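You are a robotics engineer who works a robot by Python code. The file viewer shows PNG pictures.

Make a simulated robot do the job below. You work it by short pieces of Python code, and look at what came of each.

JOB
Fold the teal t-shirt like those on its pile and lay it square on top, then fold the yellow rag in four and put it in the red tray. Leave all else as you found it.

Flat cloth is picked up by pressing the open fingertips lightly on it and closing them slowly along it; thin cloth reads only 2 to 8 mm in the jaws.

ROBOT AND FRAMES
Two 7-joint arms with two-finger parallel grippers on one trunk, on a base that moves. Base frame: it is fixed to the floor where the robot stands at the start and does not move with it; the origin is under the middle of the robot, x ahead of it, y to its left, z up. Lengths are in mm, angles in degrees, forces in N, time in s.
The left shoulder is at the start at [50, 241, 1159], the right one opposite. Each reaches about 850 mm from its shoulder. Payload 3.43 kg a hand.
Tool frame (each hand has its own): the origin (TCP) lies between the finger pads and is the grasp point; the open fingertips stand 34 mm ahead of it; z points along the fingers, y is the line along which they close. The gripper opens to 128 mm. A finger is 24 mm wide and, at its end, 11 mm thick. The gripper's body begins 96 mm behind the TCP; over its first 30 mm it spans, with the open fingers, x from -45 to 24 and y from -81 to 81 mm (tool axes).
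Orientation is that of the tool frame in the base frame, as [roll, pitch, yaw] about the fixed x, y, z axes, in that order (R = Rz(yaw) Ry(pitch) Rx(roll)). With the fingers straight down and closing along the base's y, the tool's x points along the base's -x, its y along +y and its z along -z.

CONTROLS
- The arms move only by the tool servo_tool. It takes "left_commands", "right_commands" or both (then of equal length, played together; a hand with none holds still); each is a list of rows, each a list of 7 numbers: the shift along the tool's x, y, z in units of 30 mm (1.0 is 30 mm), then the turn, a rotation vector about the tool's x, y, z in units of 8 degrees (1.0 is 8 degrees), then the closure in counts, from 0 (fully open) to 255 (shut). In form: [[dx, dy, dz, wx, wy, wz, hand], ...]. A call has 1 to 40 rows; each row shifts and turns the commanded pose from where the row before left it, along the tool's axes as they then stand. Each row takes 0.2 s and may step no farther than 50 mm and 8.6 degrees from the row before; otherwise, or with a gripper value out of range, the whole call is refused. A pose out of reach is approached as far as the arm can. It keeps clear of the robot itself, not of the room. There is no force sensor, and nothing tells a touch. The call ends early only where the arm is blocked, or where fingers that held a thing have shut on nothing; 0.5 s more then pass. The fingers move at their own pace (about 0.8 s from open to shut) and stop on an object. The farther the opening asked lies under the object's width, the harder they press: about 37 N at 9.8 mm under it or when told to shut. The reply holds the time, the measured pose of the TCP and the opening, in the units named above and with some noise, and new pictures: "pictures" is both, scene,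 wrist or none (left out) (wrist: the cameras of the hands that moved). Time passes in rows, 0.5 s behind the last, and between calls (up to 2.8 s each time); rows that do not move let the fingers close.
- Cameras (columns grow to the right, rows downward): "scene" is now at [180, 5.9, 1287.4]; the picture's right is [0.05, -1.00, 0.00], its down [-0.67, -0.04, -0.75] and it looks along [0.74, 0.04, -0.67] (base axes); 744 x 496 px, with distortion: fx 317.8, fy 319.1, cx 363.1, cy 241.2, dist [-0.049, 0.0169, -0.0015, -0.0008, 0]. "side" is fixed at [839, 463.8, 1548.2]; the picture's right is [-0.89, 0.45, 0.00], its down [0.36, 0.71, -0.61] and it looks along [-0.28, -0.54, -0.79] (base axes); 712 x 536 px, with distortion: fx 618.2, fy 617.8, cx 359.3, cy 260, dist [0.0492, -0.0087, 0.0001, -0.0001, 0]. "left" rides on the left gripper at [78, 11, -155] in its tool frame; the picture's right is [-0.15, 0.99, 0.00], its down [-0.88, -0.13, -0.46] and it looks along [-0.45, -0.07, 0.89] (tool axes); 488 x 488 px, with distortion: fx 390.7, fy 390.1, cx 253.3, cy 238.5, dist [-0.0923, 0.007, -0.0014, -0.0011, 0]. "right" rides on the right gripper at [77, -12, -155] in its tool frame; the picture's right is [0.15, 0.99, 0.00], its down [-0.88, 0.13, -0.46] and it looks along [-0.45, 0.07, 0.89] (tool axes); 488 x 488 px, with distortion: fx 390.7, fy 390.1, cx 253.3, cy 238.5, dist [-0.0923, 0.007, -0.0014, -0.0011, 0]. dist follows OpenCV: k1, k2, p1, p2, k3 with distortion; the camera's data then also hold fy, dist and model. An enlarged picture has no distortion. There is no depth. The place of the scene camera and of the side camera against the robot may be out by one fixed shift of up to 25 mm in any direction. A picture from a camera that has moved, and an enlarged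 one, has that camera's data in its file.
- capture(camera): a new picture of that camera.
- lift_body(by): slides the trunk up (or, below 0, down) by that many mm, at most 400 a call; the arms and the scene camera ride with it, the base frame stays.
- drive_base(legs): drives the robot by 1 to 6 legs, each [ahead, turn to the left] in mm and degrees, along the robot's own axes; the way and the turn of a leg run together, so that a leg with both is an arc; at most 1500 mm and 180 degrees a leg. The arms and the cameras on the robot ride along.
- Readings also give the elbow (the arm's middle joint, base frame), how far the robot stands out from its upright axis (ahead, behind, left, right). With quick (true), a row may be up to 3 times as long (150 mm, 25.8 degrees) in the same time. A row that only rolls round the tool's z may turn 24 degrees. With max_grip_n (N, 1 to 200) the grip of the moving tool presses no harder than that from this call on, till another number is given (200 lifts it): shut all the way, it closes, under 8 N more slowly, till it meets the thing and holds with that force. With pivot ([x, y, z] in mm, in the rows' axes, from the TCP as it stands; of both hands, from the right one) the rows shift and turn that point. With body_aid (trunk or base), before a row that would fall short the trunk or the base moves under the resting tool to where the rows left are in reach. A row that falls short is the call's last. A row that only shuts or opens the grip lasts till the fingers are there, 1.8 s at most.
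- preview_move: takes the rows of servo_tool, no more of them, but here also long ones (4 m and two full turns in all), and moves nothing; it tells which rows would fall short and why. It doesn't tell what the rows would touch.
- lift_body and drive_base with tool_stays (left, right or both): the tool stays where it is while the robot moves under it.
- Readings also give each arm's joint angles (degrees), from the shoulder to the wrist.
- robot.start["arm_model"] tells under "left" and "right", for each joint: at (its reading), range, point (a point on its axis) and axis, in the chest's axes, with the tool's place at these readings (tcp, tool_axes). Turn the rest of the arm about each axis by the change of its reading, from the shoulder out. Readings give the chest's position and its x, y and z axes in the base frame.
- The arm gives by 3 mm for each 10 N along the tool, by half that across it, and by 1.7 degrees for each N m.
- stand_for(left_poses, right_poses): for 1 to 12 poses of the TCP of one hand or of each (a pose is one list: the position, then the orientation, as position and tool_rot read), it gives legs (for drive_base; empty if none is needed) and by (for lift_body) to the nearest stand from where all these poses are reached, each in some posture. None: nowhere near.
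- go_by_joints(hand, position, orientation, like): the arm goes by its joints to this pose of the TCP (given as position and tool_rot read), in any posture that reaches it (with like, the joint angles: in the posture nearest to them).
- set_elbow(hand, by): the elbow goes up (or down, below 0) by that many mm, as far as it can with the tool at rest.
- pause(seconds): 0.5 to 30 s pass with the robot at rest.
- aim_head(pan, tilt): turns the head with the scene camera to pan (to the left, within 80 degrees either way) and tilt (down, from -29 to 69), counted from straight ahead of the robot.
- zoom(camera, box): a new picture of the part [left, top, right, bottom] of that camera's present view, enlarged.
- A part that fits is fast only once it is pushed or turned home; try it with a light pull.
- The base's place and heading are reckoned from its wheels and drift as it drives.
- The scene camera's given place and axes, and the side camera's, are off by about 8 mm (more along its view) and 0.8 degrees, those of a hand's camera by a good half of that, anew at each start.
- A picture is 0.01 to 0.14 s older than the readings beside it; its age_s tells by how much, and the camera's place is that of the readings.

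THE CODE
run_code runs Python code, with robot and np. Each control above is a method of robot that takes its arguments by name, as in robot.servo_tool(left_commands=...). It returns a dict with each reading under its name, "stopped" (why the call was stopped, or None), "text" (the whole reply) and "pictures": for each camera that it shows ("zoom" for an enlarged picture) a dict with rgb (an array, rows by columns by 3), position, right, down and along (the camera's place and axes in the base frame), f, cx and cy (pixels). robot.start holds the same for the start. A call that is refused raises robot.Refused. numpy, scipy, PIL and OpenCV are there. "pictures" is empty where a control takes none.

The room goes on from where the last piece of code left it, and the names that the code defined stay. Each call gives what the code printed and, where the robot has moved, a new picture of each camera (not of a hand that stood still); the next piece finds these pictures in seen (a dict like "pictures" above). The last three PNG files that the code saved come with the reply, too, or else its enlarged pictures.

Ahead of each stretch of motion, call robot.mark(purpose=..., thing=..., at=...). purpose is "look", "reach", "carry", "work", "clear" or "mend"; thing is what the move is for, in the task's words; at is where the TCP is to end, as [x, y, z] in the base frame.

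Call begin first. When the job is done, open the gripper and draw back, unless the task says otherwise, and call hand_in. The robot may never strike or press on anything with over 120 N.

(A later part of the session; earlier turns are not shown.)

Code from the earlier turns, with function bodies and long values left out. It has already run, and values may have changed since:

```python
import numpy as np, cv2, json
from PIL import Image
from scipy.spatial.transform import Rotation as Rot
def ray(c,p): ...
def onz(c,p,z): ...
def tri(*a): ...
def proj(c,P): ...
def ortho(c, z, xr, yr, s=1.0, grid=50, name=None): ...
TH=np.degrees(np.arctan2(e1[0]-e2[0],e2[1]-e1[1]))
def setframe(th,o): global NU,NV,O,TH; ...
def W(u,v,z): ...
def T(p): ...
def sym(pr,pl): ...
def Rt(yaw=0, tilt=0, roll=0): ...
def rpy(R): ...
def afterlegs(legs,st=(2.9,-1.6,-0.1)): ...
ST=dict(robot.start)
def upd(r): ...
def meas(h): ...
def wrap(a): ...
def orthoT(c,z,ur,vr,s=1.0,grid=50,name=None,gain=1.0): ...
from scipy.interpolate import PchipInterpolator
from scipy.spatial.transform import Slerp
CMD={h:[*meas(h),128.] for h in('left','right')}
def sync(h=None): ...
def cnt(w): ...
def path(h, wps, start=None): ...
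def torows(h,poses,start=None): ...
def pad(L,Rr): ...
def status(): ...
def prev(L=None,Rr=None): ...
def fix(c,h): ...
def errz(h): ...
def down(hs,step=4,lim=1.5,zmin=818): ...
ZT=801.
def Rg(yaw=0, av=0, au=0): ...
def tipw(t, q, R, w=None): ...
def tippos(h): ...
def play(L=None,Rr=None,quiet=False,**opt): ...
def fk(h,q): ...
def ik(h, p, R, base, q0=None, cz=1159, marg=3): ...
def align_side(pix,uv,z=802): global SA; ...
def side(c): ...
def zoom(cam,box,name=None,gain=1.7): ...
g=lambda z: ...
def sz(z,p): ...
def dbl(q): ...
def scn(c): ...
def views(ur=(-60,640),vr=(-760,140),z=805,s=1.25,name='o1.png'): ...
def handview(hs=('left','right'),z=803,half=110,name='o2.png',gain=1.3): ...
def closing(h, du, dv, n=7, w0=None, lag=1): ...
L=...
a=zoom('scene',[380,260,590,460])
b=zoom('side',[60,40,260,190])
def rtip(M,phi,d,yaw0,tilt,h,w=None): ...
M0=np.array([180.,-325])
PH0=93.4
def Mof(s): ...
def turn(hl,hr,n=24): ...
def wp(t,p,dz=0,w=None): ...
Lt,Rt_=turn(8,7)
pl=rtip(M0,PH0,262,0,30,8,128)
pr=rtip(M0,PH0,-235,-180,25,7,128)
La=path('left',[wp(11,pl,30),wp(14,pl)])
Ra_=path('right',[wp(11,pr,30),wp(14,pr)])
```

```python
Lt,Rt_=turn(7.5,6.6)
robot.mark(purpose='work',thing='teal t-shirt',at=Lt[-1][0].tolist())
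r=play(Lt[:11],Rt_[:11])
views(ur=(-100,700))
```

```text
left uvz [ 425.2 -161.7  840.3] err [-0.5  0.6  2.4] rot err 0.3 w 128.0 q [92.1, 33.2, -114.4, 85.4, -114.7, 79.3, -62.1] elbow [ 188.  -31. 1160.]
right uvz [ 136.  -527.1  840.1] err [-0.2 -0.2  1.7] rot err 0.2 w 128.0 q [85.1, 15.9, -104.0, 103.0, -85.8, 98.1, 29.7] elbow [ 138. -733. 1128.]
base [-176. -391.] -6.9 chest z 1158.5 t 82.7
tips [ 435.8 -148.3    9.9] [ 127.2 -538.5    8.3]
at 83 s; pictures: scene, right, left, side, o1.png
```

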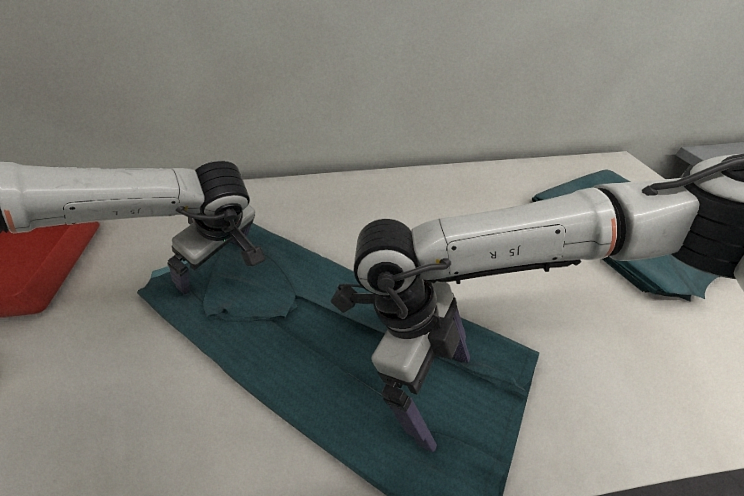

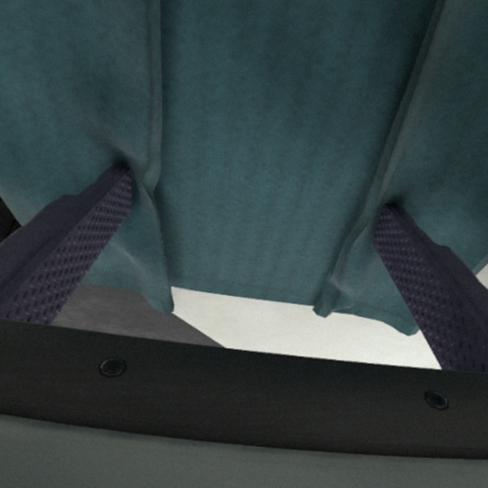

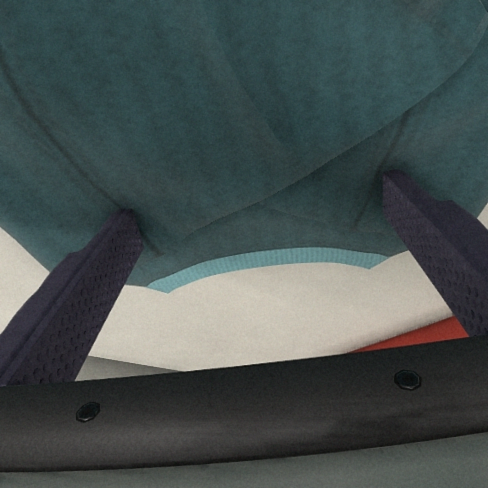

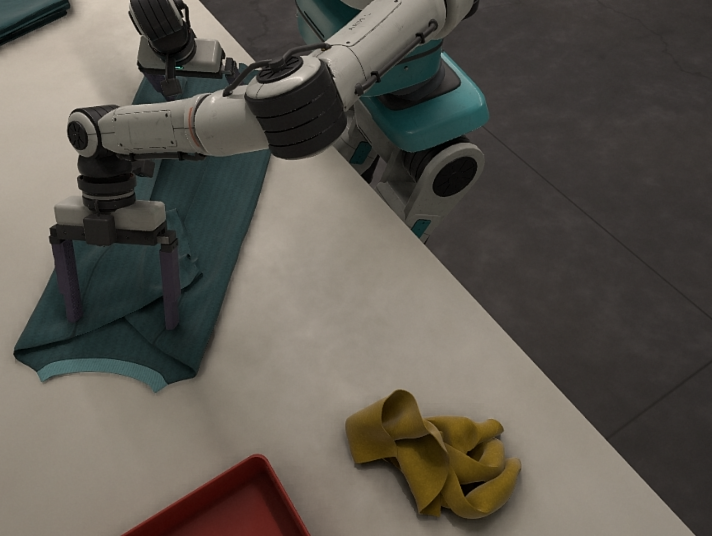

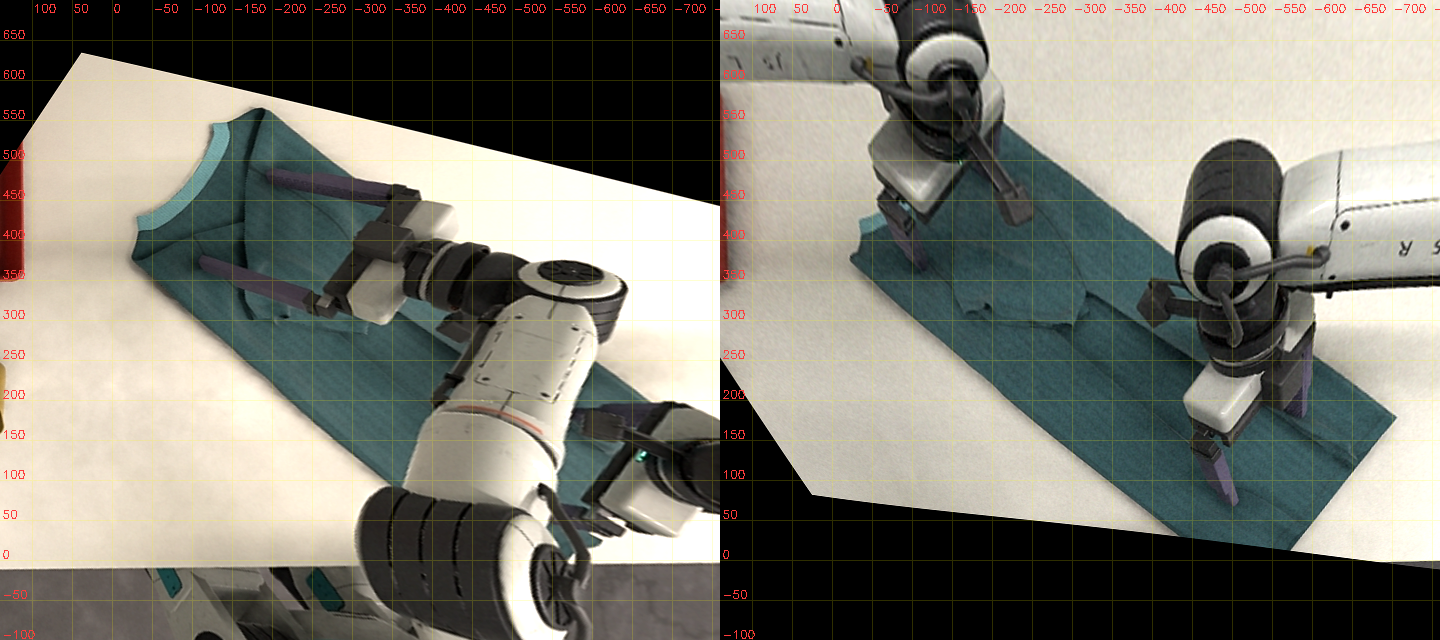

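```python
r=play(Lt[11:],Rt_[11:])
views(ur=(-100,700))
```

```text
left uvz [ 520.7 -389.6  840.3] err [0.7 0.4 2.4] rot err 0.5 w 127.9 q [86.0, 6.1, -108.4, 52.4, -110.1, 56.8, -114.8] elbow [ 210. -176. 1130.]
right uvz [  54.9 -390.2  840. ] err [ 0.6 -0.2  1.6] rot err 0.2 w 128.0 q [79.5, 7.2, -99.4, 104.2, -77.5, 82.4, 88.4] elbow [ 145. -687. 1098.]
base [-176. -391.] -6.9 chest z 1157.6 t 86.0
tips [ 537.8 -389.4    9.9] [  40.6 -390.3    8.2]
at 87 s; pictures: scene, right, left, side, o1.png
```

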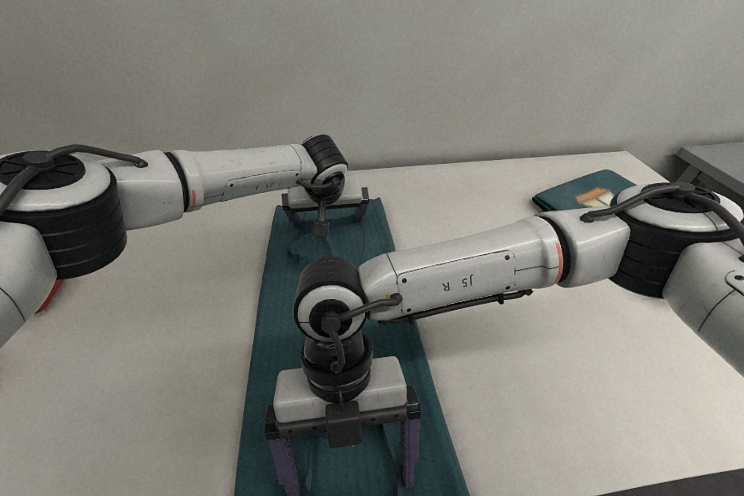

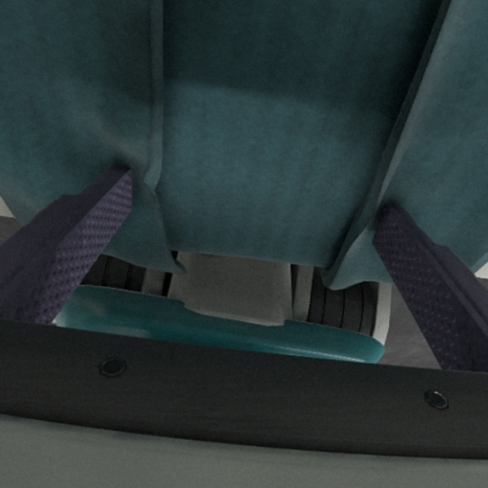

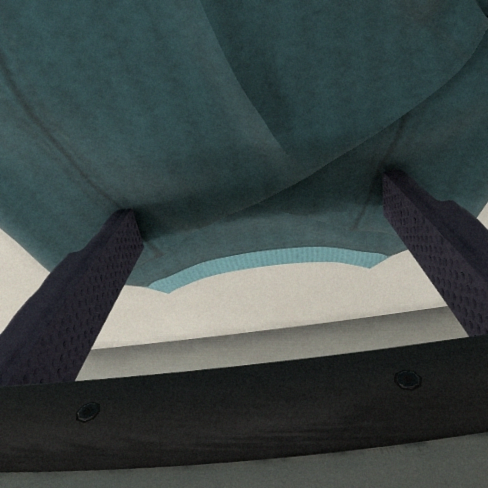

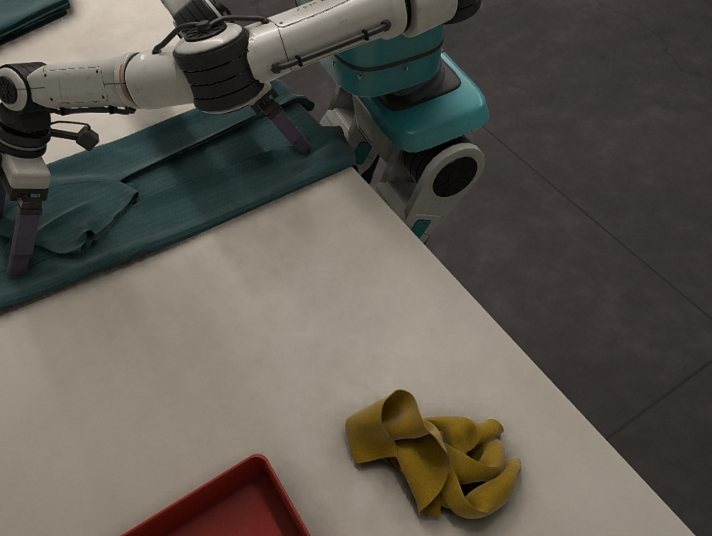

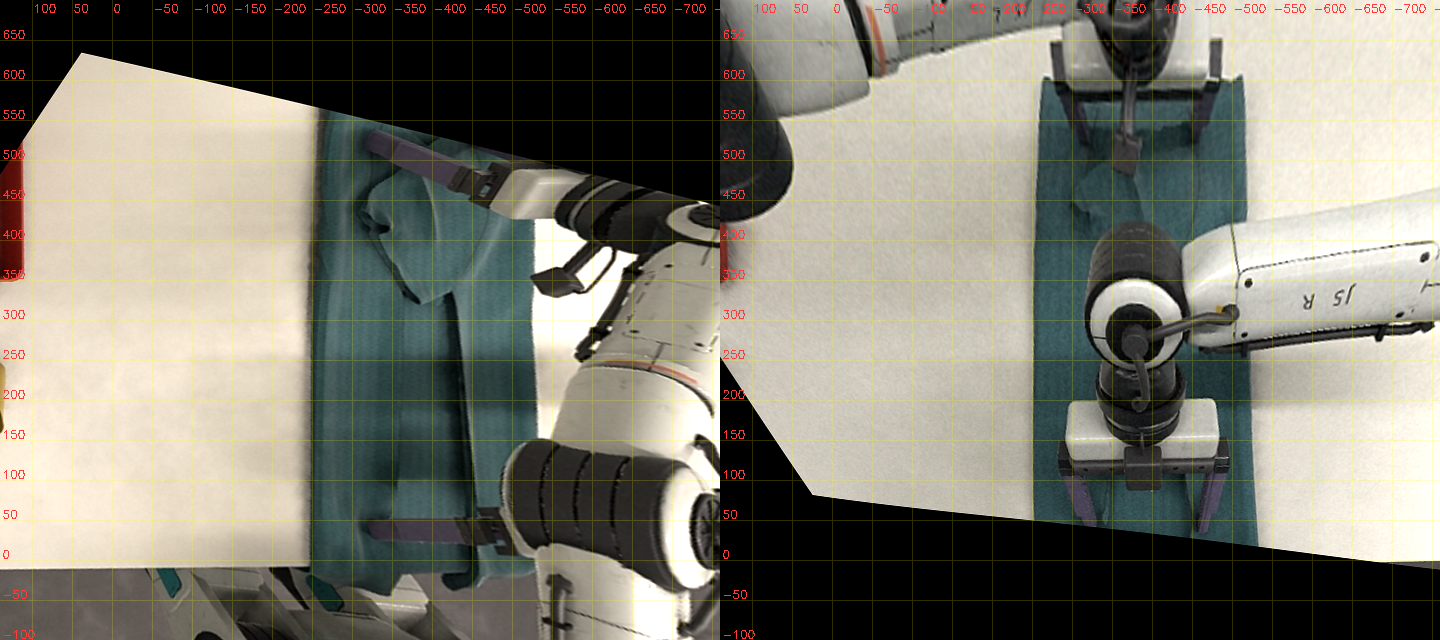

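```python
def Rv(th): return Rot.from_rotvec(-NV*np.radians(th)).as_matrix()   # th>0: fingers swing forward and up
RLc=Rt(-45,45);RRc=Rt(-135,-45)
def pose(q,R,w=None): return (W(q[0],q[1],ZT+q[2])-34*R[:,2],R,w)
ql=None;qr=None
for base,(u,h,th) in [((-176,-391,0),(582,10,0)),((-176,-391,0),(420,170,5)),((-176,-391,0),(271,285,15)),((-476,-391,0),(271,285,15)),((-476,-391,0),(120,150,30)),((-476,-391,0),(20,60,55)),((-476,-391,0),(-25,25,72))]:
    a=pose((u,-293,h),Rv(th)@RLc);b=pose((u,-485,h),Rv(th)@RRc)
    sl=ik('left',a[0],a[1],base,ql);sr=ik('right',b[0],b[1],base,qr);ql,qr=sl[0],sr[0]
    print(base[0],u,h,th,sl,sr)
def Rclamp(h,yaw,pitch):
    # fingers point along heading yaw, pitched down by pitch; closing in the vertical plane; camera on the left side
    z=Rot.from_euler('z',TH+yaw,degrees=True).as_matrix()@np.array([np.cos(np.radians(pitch)),0,-np.sin(np.radians(pitch))])
    x=Rot.from_euler('z',TH+yaw,degrees=True).as_matrix()@np.array([0,1.,0])
    return np.stack([x,np.cross(z,x),z],1)
for yaw in (15,30):
  for u in (-90,-15):
    a=pose((u,-285,5),Rclamp('left',-yaw,0));b=pose((u,-495,5),Rclamp('right',yaw,0))
    print(yaw,u,ik('left',a[0],a[1],(-476,-391,0),ql),ik('right',b[0],b[1],(-476,-391,0),qr))
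print(np.degrees(Rot.from_matrix((Rv(72)@RLc).T@Rclamp('left',-25,0)).magnitude()),np.degrees(Rot.from_matrix((Rv(72)@RRc).T@Rclamp('right',25,0)).magnitude()))
```

```text
-176 582 10 0 (array([  89.,   12., -144.,   41., -161.,  -25.,  -81.]), 17.8, array([ 179.,  -96., 1137.])) (array([ 71.,  15., -77.,  35., -78.,  41., -42.]), 0.0, array([ 163., -696., 1064.]))
-176 420 170 5 (array([ 128.,   36., -144.,  107.,  -97.,   10., -148.]), 0.0, array([  87.,   22., 1307.])) (array([  73.,   49.,  -70.,  107., -112.,   53.,   12.]), 0.0, array([  85., -853., 1100.]))
-176 271 285 15 (array([ 131.,   65., -113.,  141., -109.,   45., -139.]), 8.2, array([  -9.,  123., 1251.])) (array([  73.,   59.,  -50.,  141., -112.,   71.,   31.]), 8.1, array([  43., -890., 1121.]))
-476 271 285 15 (array([ 114.,   32., -117.,   79.,  -90.,   24., -169.]), 28.0, array([-1.74e+02,  1.00e+00,  1.26e+03])) (array([  80.,   28.,  -56.,   70., -108.,   58.,  -15.]), 0.0, array([-147., -763., 1120.]))
-476 120 150 30 (array([  57.,   55.,  -72.,  117., -161.,   34., -147.]), 0.0, array([-260.,   92., 1057.])) (array([  33.,   43.,  -42.,  117., -150.,   43.,    5.]), 0.0, array([-286., -836.,  971.]))
-476 20 60 55 (array([  17.,   59.,  -48.,  116., -161.,    5., -169.]), 100.3, array([-364.,  109.,  999.])) (array([ -14.,   27.,  -23.,  114., -161.,   -1.,  -37.]), 0.0, array([-476., -765.,  883.]))
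-476 -25 25 72 (array([  13.,   59.,  -51.,  105., -161.,  -20., -169.]), 173.1, array([-375.,  109.,  995.])) (array([ -14.,   27.,  -32.,   95., -161.,  -36.,  -48.]), 0.0, array([-479., -765.,  883.]))
15 -90 (array([  88.,   -7., -144.,  128., -161.,  112., -118.]), 129.3, array([-120., -199., 1134.])) (array([ -40.,    9.,  -20.,  114., -161.,  -19., -114.]), 0.0, array([-609., -676.,  912.]))
15 -15 (array([  87.,   -6., -144.,  118., -161.,  112., -119.]), 120.5, array([-120., -197., 1128.])) (array([ -28.,    6.,  -18.,  108., -161.,  -10., -111.]), 0.0, array([-552., -660.,  876.]))
30 -90 (array([  93.,  -10., -144.,  134., -161.,  112., -119.]), 161.5, array([-122., -213., 1158.])) (array([ -33.,   30.,  -23.,  114., -161.,  -19.,  -99.]), 0.0, array([-559., -778.,  919.]))
30 -15 (array([  97.,   37., -127.,  130., -161.,   61., -169.]), 193.4, array([-168.,   23., 1180.])) (array([ -19.,   28.,  -25.,  107., -161.,  -13.,  -93.]), 0.0, array([-499., -772.,  892.]))
49.25465255886281 49.254652558862816
at 87 s; pictures: none, as the robot has not moved
```

```python
def curbase():
    x,y,hh=ST['robot x, y, heading'];t=T([x,y,0]);return (t[0],t[1],hh-TH)
def asif(ps,base,dz=0):
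    # pose wanted at a later base place -> the same pose relative to the robot as it stands now
    b0=curbase();Rz=Rot.from_euler('z',b0[2]-base[2],degrees=True).as_matrix()
    return (W(b0[0],b0[1],0)+Rz@(ps[0]-W(base[0],base[1],dz)),Rz@ps[1],ps[2] if ps[2] is not None else 40)
def Rclamp(side_,yaw,pitch):
    Rz=Rot.from_euler('z',TH+yaw,degrees=True).as_matrix()
    z=Rz@np.array([np.cos(np.radians(pitch)),0,-np.sin(np.radians(pitch))]);x=Rz@np.array([0,side_*1.,0])
    return np.stack([x,np.cross(z,x),z],1)
B1=(-176,-391,0);B2=(-476,-391,0)
def seq(h,R0,cs):
    sg=1 if h=='left' else -1;v=-389+sg*96
    S=[asif(pose((560,v,70),R0),B1),asif(pose((582,v,10),R0),B1),asif(pose((420,v,170),Rv(0)@R0),B1),asif(pose((300,v,270),Rv(0)@R0),B1),asif(pose((300,v,270),Rv(0)@R0),B2),
       asif(pose((120,v,150),Rv(25)@R0),B2),asif(pose((20,v,60),Rv(50)@R0),B2),asif(pose((-25,v,25),Rv(70)@R0),B2),
       asif(pose((-90,v+sg*40,5),Rclamp(cs,-sg*28,0)),B2),asif(pose((-15,v+sg*10,5),Rclamp(cs,-sg*28,0)),B2),
       asif(pose((-15,v+sg*10,350),Rclamp(cs,-sg*28,50)),B2),asif(pose((250,v+sg*10,300),Rclamp(cs,-sg*28,50)),B2),asif(pose((-40,v+sg*10,50),Rclamp(cs,-sg*28,25)),B2)]
    return S
for h,R0,cs in (('left',Rt(-45,45),1),('left',Rt(135,-45),-1),('right',Rt(-135,-45),1)):
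    S=seq(h,R0,cs)
    print(h,cs);prev(*((S,None) if h=='left' else (None,S)))
```

```text
left 1
left_commands 13 max step 396.5 53.9
left hand would fall short: row 1, 2, 3, 5, 6, 7, 8, 9, 10, 11, 12, 13 (row 1: joint 7 at its end (1 is at the shoulder); short by 17.0 mm and 13.0 degrees; another posture of the arm reaches the last pose; with body_aid the robot looks for a place from which the rows are in reach)
left -1
left_commands 13 max step 396.5 139.3
left hand would fall short: row 11, 12 (row 11: joint 4 at its end (1 is at the shoulder); short by 221.0 mm and 30.0 degrees; another posture of the arm reaches the last pose; with body_aid the robot looks for a place from which the rows are in reach)
right 1
right_commands 13 max step 513.0 78.5
right hand would fall short: row 11, 12 (row 11: joint 4 at its end (1 is at the shoulder); short by 225.0 mm and 30.0 degrees; another posture of the arm reaches the last pose; with body_aid the robot looks for a place from which the rows are in reach)
at 87 s; pictures: scene, side
```

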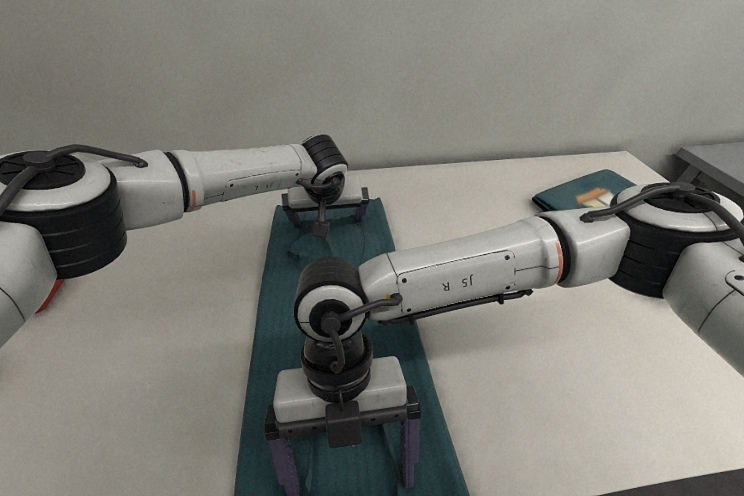

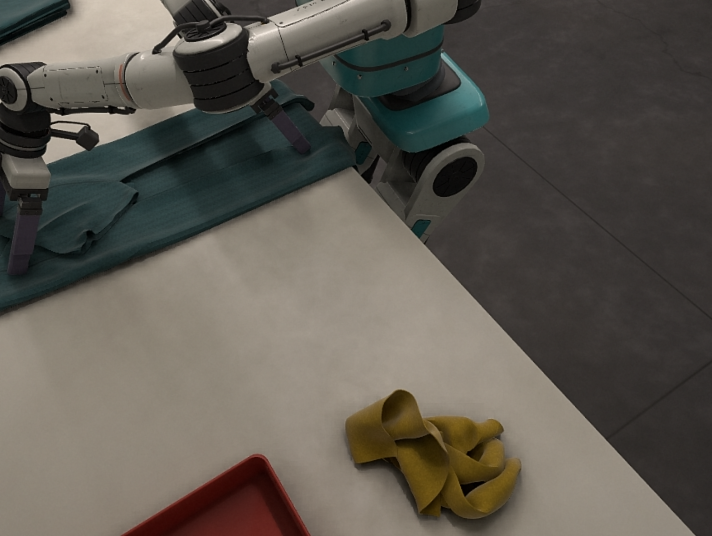

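```python
RLc=Rt(135,-45);RRc=Rt(-135,-45)
al=asif(pose((572,-291,48),RLc,42),B1);ar=asif(pose((572,-487,48),RRc,42),B1)
L=path('left',[tipw(3,(535,-389,62),Rt(0,30),110),wp(14,(al[0],Slerp([0,1],Rot.from_matrix(np.array([Rt(0,30),al[1]])))(0.66).as_matrix(),50),35),wp(20,al)])
Rr=path('right',[tipw(3,(42,-392,50),Rt(-180,25),110),tipw(10,(250,-560,100),Rg(-150,-5),60),wp(20,ar)])
prev(L,Rr)
print('lowest finger',[round(min((p+R@np.array([x,s*(w/2+11),34]))[2]-ZT for s in(-1,1) for x in(-12,12))) for p,R,w in L])
```

```text
left_commands 20 max step 25.6 8.4
right_commands 20 max step 48.6 6.0
every row is in reach
lowest finger [15, 40, 56, 54, 52, 51, 51, 52, 53, 55, 56, 57, 59, 61, 59, 55, 48, 43, 39, 40]
at 87 s; pictures: scene, side
```

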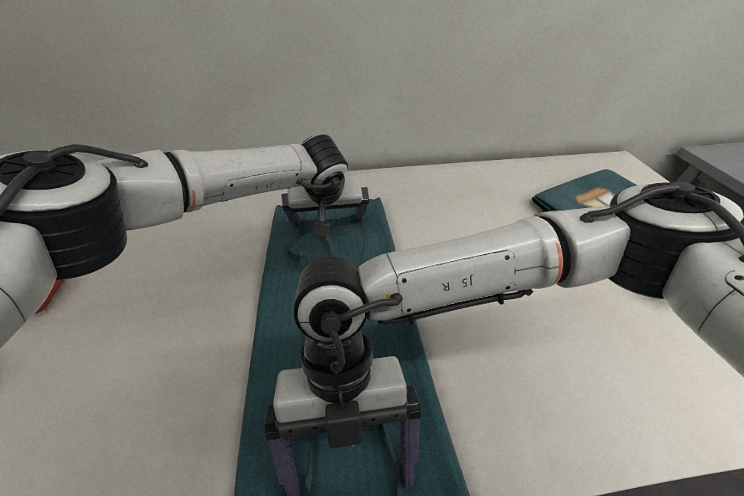

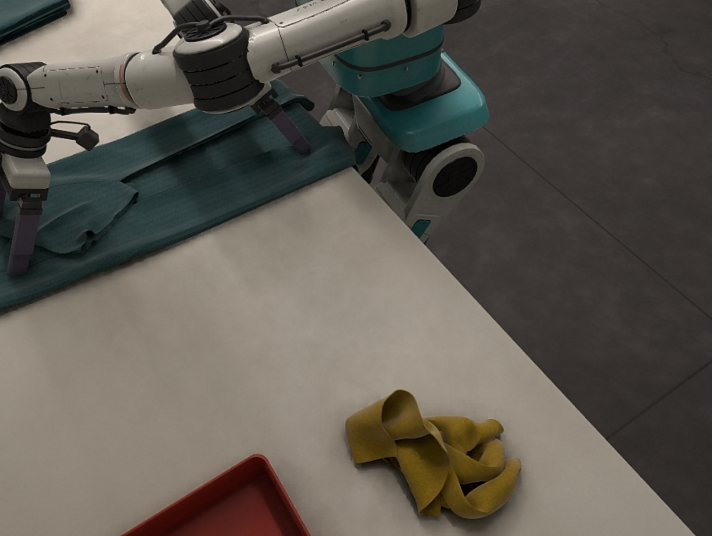

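```python
L=[(p,R,128 if i<3 else w) for i,(p,R,w) in enumerate(L)];Rr=[(p,R,128 if i<3 else w) for i,(p,R,w) in enumerate(Rr)]
robot.mark(purpose='reach',thing='teal t-shirt',at=pose((582,-293,10),RLc)[0].tolist())
r=play(L,Rr)
def drive(legs,**k):
    r=upd(robot.drive_base(legs=[[float(a),float(b)] for a,b in legs],**k))
    extra=[l for l in r['text'].split('\n') if not l.startswith(('time','left_','right_','trunk tr','robot x','stands','chest','head'))]
    print(extra,r['stopped']);sync();status();print('tips',tippos('left').round(1),tippos('right').round(1));return r
r=drive([[0,6.9]])
views(ur=(-100,700));handview(z=808)
```

```text
left uvz [ 562.8 -363.   873.2] err [-0.7  0.7  0.2] rot err 0.3 w 42.0 q [75.5, 21.7, -83.2, 46.8, -78.6, 40.7, -31.5] elbow [ 198.  -92. 1086.]
right uvz [ 535.8 -592.3  872.6] err [ 0.1 -0.2 -0.4] rot err 0.3 w 41.6 q [72.5, 22.6, -76.0, 47.5, -84.7, 43.2, -31.5] elbow [ 114. -766. 1074.]
base [-176. -391.] -6.9 chest z 1157.9 t 91.6
tips [ 577.6 -382.    48.2] [ 554.7 -577.3   47.7]
[] None
left uvz [ 554.7 -275.6  873.1] err [0. 0. 0.] rot err 0.0 w 42.0 q [75.5, 21.5, -83.2, 46.7, -78.6, 40.7, -31.6] elbow [ 161.  -49. 1086.]
right uvz [ 555.1 -505.8  872.7] err [0. 0. 0.] rot err 0.0 w 41.6 q [72.5, 22.6, -76.0, 47.6, -84.7, 43.2, -31.4] elbow [ 157. -728. 1074.]
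base [-176. -388.] 0.2 chest z 1157.9 t 92.8
tips [ 571.6 -292.7   48.1] [ 572.2 -488.7   47.7]
at 93 s; pictures: scene, right, left, side, o1.png, o2.png
```

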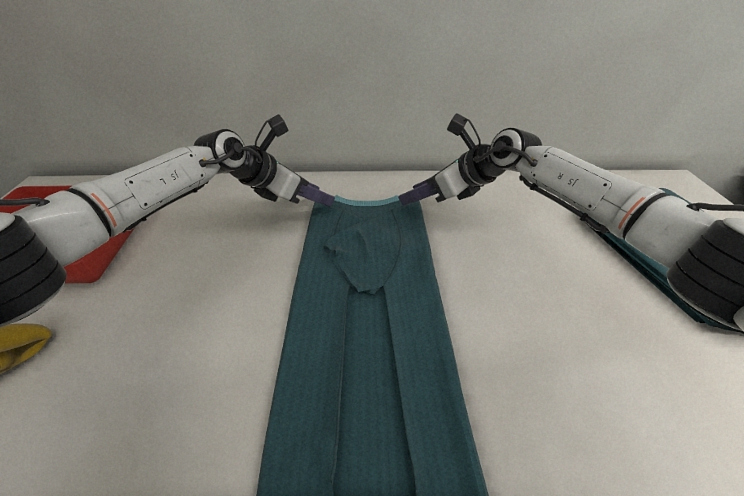

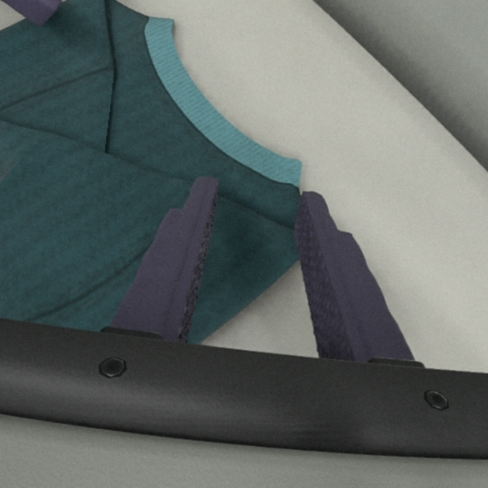

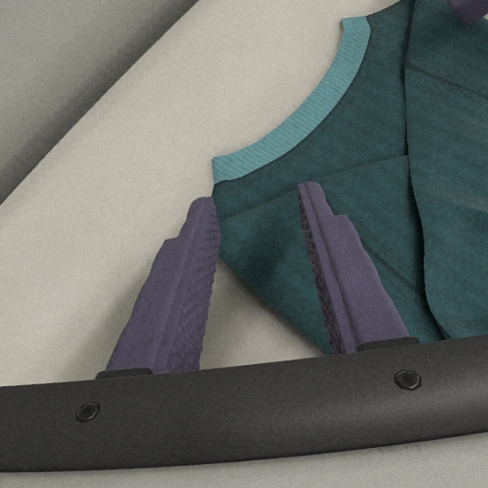

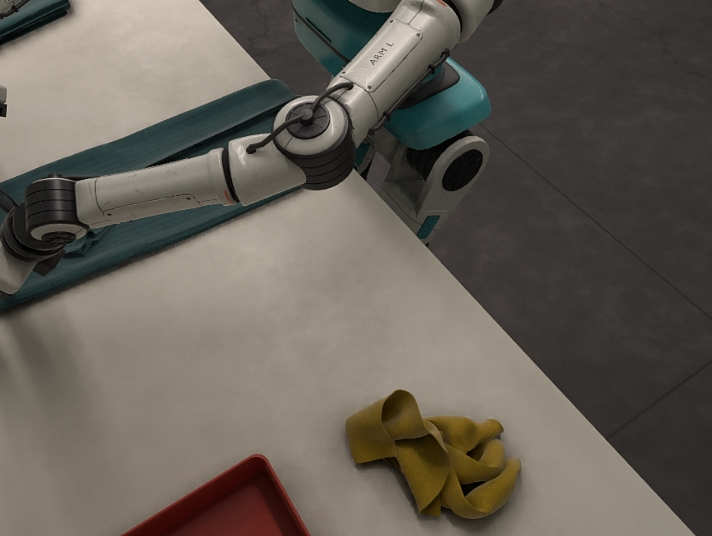

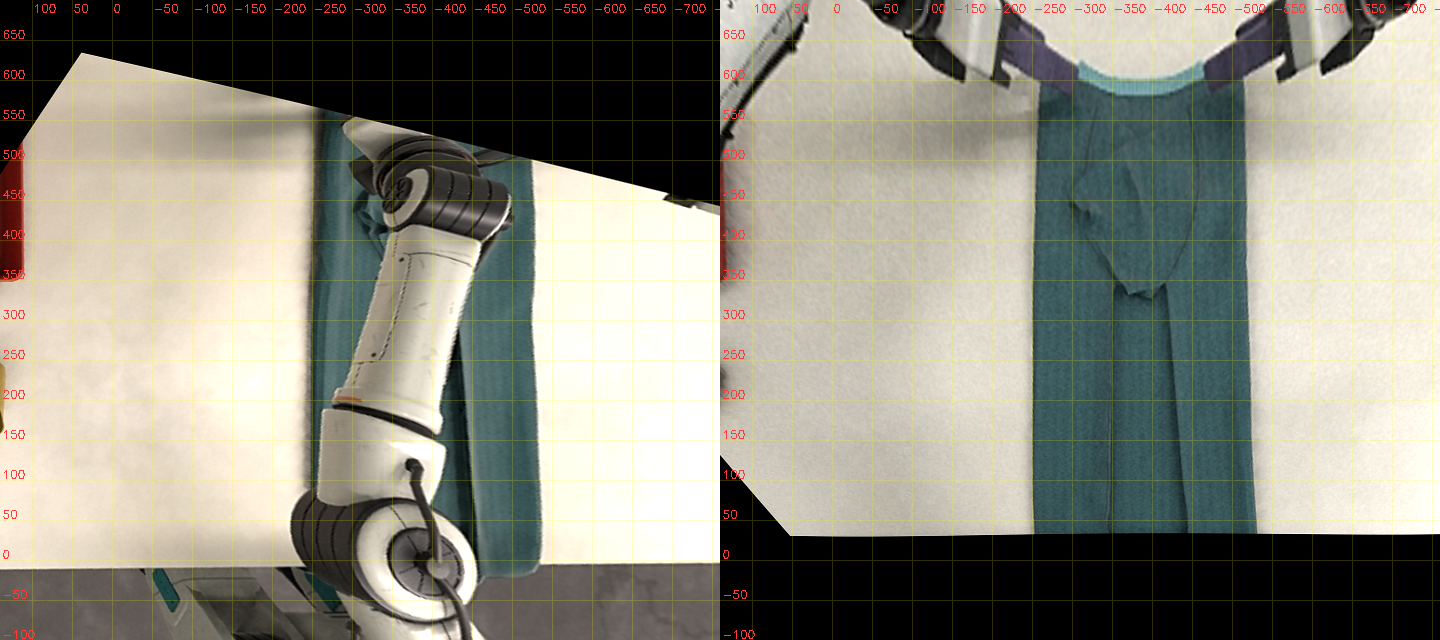

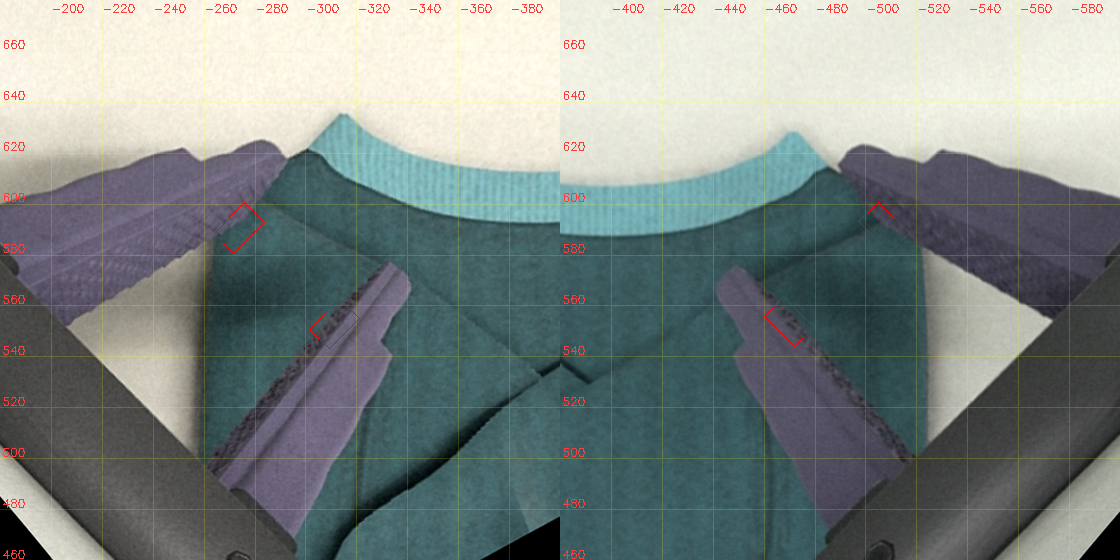

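```python
L=path('left',[tipw(3,(584,-298,20),RLc,42),tipw(5,(584,-298,9.5),RLc,42)]);Rr=path('right',[tipw(3,(580,-486,20),RRc,42),tipw(5,(580,-486,9.5),RRc,42)])
prev(L,Rr)
r=play(L,Rr)
if min(errz('left'),errz('right'))>1.2:
    robot.mark(purpose='work',thing='teal t-shirt',at=(L[-1][0]-12*NU-12*NV).tolist())
    r=play(closing('left',-11,-11,n=7),closing('right',-11,11,n=7))
```

```text
left_commands 5 max step 13.7 0.1
right_commands 5 max step 12.5 0.1
every row is in reach
left uvz [ 567.2 -281.5  837.7] err [ 0.2 -0.5  3.2] rot err 0.4 w 41.9 q [72.0, 13.9, -79.3, 32.5, -74.7, 40.5, -43.2] elbow [ 165.  -89. 1067.]
right uvz [ 562.5 -502.5  836.6] err [-0.5  0.5  2.1] rot err 0.4 w 41.6 q [69.6, 17.2, -73.6, 37.2, -81.6, 41.8, -40.6] elbow [ 160. -700. 1058.]
base [-176. -388.] 0.3 chest z 1158.1 t 94.2
tips [ 584.3 -298.6   12.8] [ 579.6 -485.3   11.7]
left uvz [ 556.8 -291.4  837.9] err [0.8 0.6 3.3] rot err 0.3 w 2.9 q [72.1, 16.8, -82.5, 40.4, -78.0, 37.9, -35.5] elbow [ 162.  -74. 1068.]
right uvz [ 552.4 -492.8  836.4] err [ 0.4 -0.8  1.8] rot err 0.5 w 1.9 q [69.2, 19.7, -76.0, 44.3, -84.8, 39.7, -34.0] elbow [ 157. -713. 1057.]
base [-176. -388.] 0.3 chest z 1157.9 t 96.7
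tips [ 573.9 -308.4   13. ] [ 569.6 -475.7   11.5]
at 97 s; pictures: scene, right, left, side
```

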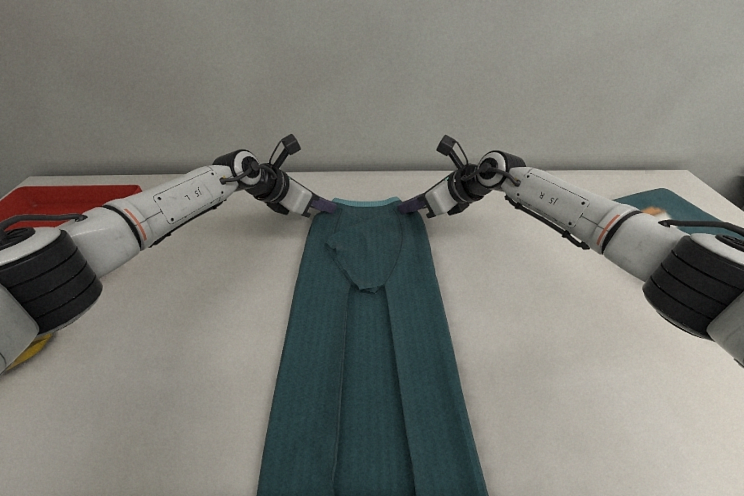

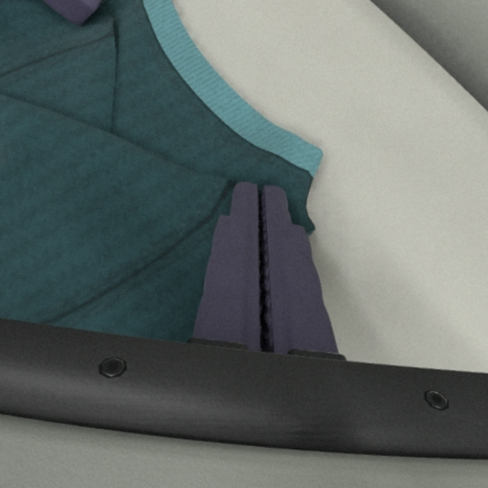

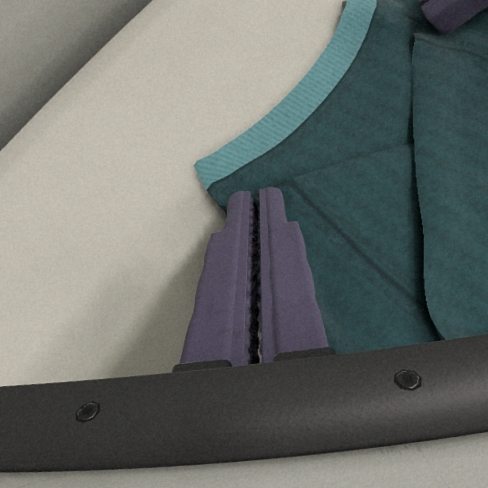

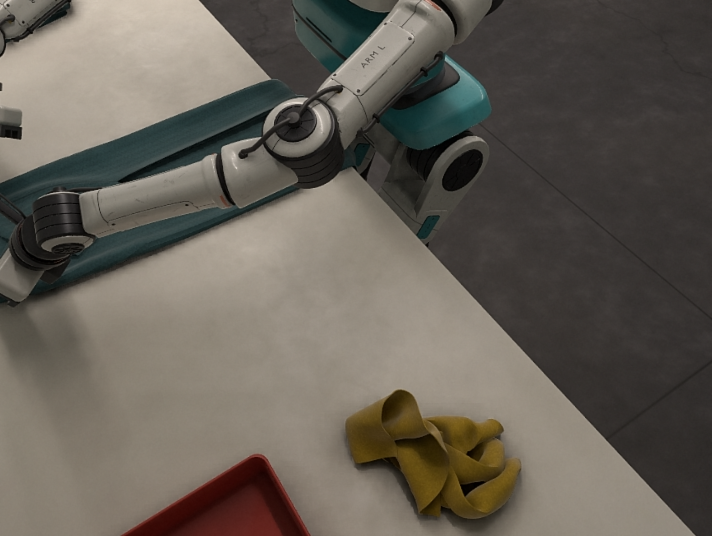

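```python
L=path('left',[tipw(5,(540,-308,80),RLc)]);Rr=path('right',[tipw(5,(536,-476,80),RRc)])
robot.mark(purpose='work',thing='teal t-shirt',at=L[-1][0].tolist())
r=play(L,Rr)
a=zoom('scene',[280,150,450,263],'z1.png')
```

```text
left uvz [ 522.4 -291.   905.1] err [-0.6 -0.   0.1] rot err 0.2 w 2.9 q [79.8, 28.2, -88.1, 63.8, -86.1, 39.4, -14.9] elbow [ 151.  -15. 1109.]
right uvz [ 518.9 -493.6  905.1] err [-0.1 -0.6  0.1] rot err 0.1 w 1.9 q [75.4, 30.5, -80.0, 66.2, -92.2, 43.1, -14.6] elbow [ 145. -768. 1092.]
base [-176. -388.] 0.3 chest z 1157.8 t 98.2
tips [ 539.4 -308.    80. ] [ 535.9 -476.6   80. ]
at 99 s; pictures: scene, right, left, side, z1.png
```

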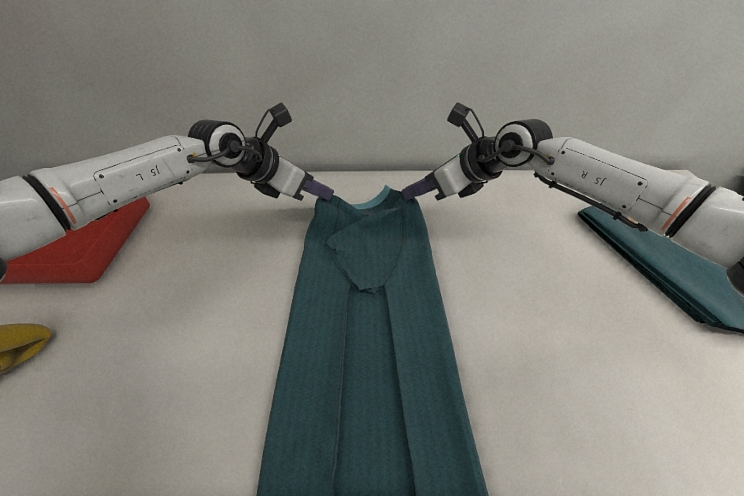

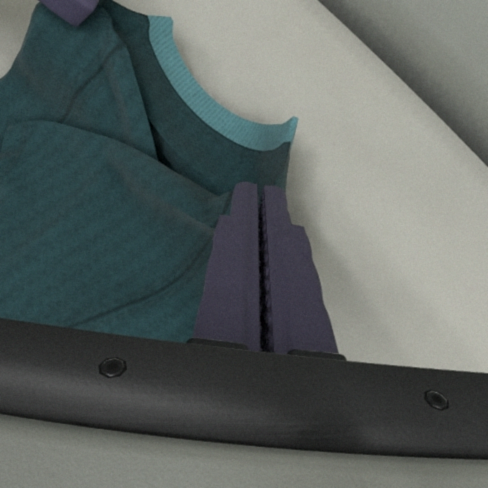

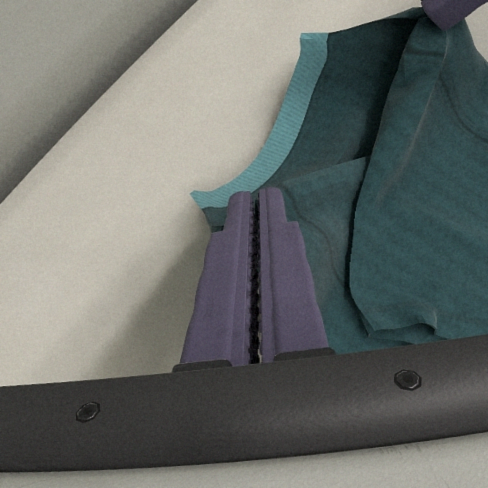

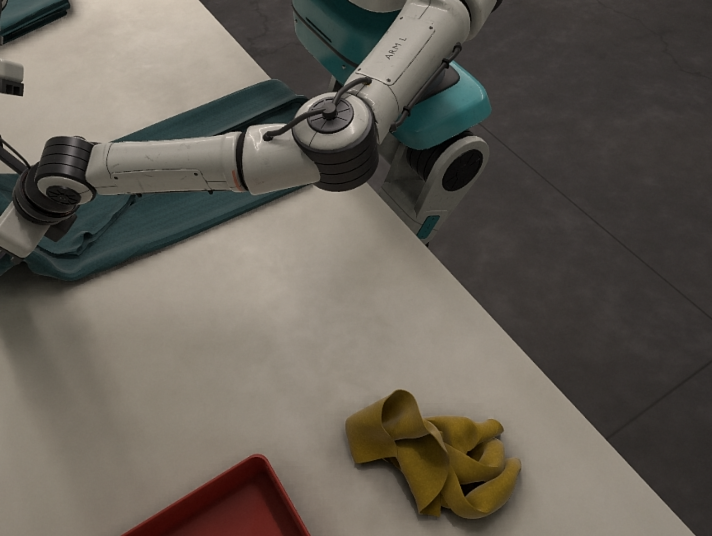

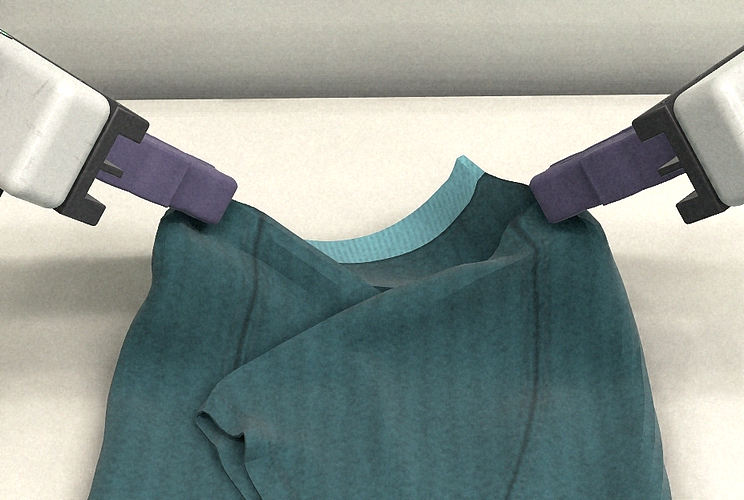

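```python
L=path('left',[tipw(4,(440,-304,185),RLc),tipw(9,(302,-300,285),RLc)]);Rr=path('right',[tipw(4,(437,-480,185),RRc),tipw(9,(299,-484,285),RRc)])
prev(L,Rr)
robot.mark(purpose='work',thing='teal t-shirt',at=L[-1][0].tolist())
r=play(L,Rr)
```

```text
left_commands 9 max step 47.7 0.0
right_commands 9 max step 47.5 0.0
every row is in reach
left uvz [ 284.7 -282.5 1109.2] err [-0.3  0.5 -0.8] rot err 0.1 w 2.9 q [106.1, 57.2, -83.3, 125.1, -91.1, 60.6, 28.6] elbow [  50.  105. 1211.]
right uvz [ 281.9 -501.8 1109.7] err [-0.1 -0.8 -0.3] rot err 0.1 w 1.9 q [96.5, 58.8, -71.9, 126.1, -92.2, 66.1, 26.9] elbow [  51. -883. 1184.]
base [-176. -388.] 0.3 chest z 1157.9 t 101.1
tips [ 301.7 -299.5  284.2] [ 298.9 -484.8  284.6]
at 101 s; pictures: scene, right, left, side
```

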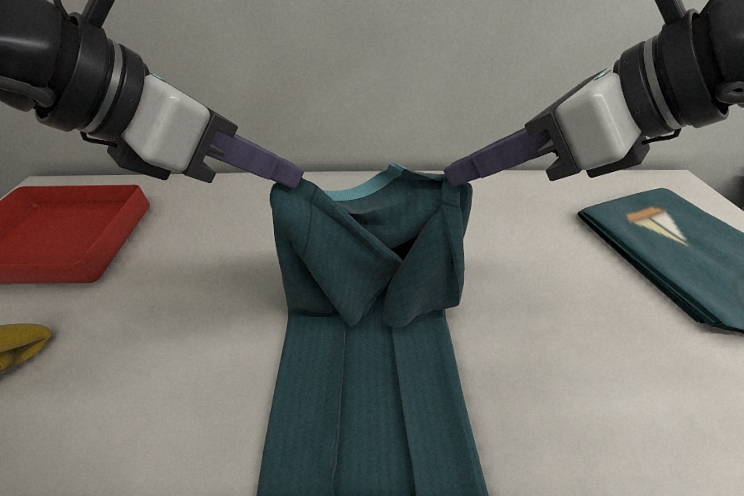

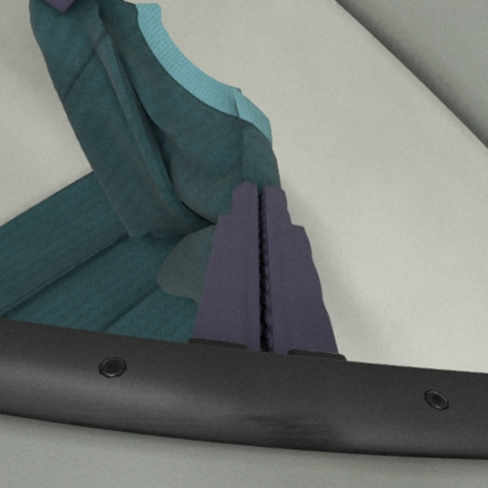

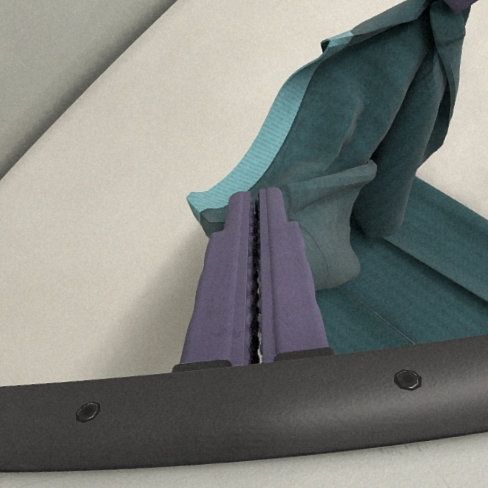

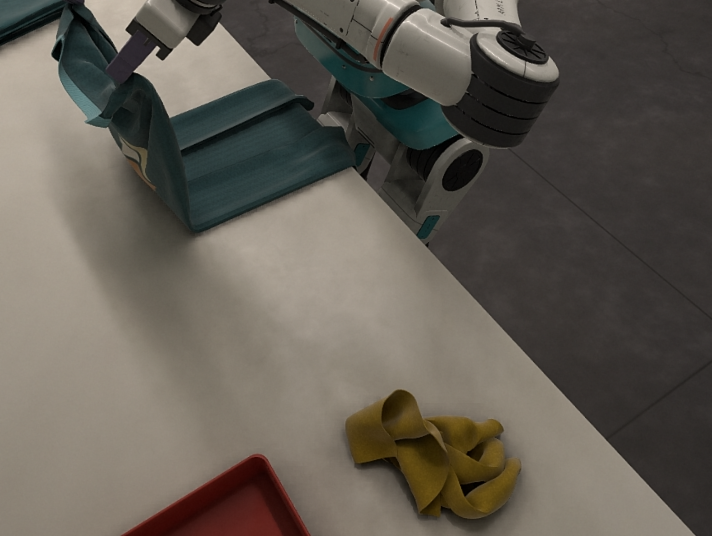

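```python
a=zoom('scene',[240,140,500,340],'z1.png');b=zoom('side',[20,0,260,250],'z2.png')
for n,p in dict(lneck=(197,193),).items(): pass
print('left neck',T(tri((fix(seen['left'],'left'),(188,194)),(side(seen['side']),(86,123)))[0]).round())
print('foldL',T(onz(side(seen['side']),(194,232),806)).round(),T(onz(scn(seen['scene']),(288,316),806)).round(),T(onz(scn(seen['scene']),(444,312),806)).round())
```

```text
left neck [ 360. -290. 1036.]
foldL [ 278. -254.  806.] [ 280. -251.  806.] [ 289. -520.  806.]
at 103 s; pictures: z1.png, z2.png
```

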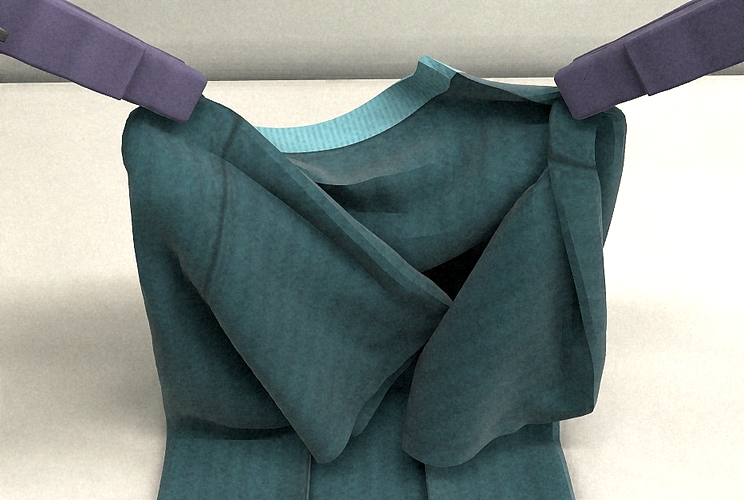

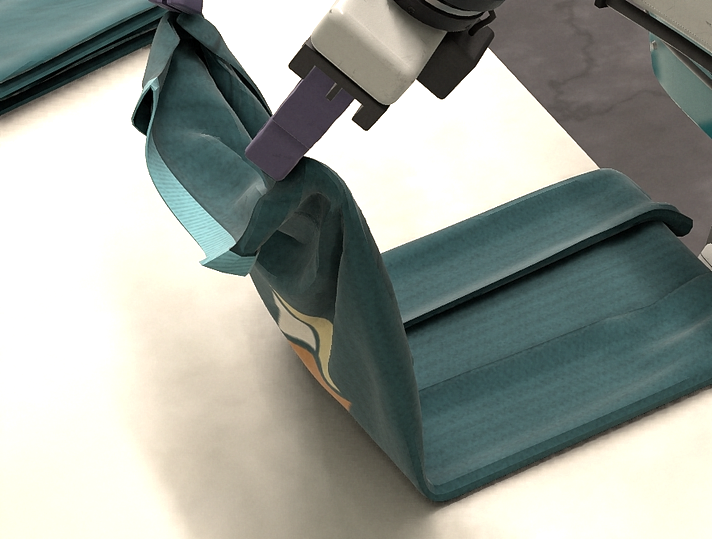

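```python
robot.mark(purpose='work',thing='teal t-shirt',at=CMD['left'][0].tolist())
r=drive([[-300,0]],tool_stays='both')
views(ur=(-150,650))
```

```text
[] None
left uvz [ 282.9 -285.6 1109.8] err [0. 0. 0.] rot err 0.0 w 3.0 q [98.9, 9.5, -77.5, 23.7, -75.5, 65.0, -33.6] elbow [-123. -115. 1209.]
right uvz [ 280.  -504.1 1110.5] err [0. 0. 0.] rot err 0.0 w 1.9 q [97.0, 12.5, -70.9, 28.4, -82.6, 66.6, -31.4] elbow [-123. -679. 1201.]
base [-475. -388.] 0.3 chest z 1157.1 t 110.0
tips [ 299.9 -302.7  284.8] [ 297.  -487.1  285.5]
at 111 s; pictures: scene, left, side, o1.png
```

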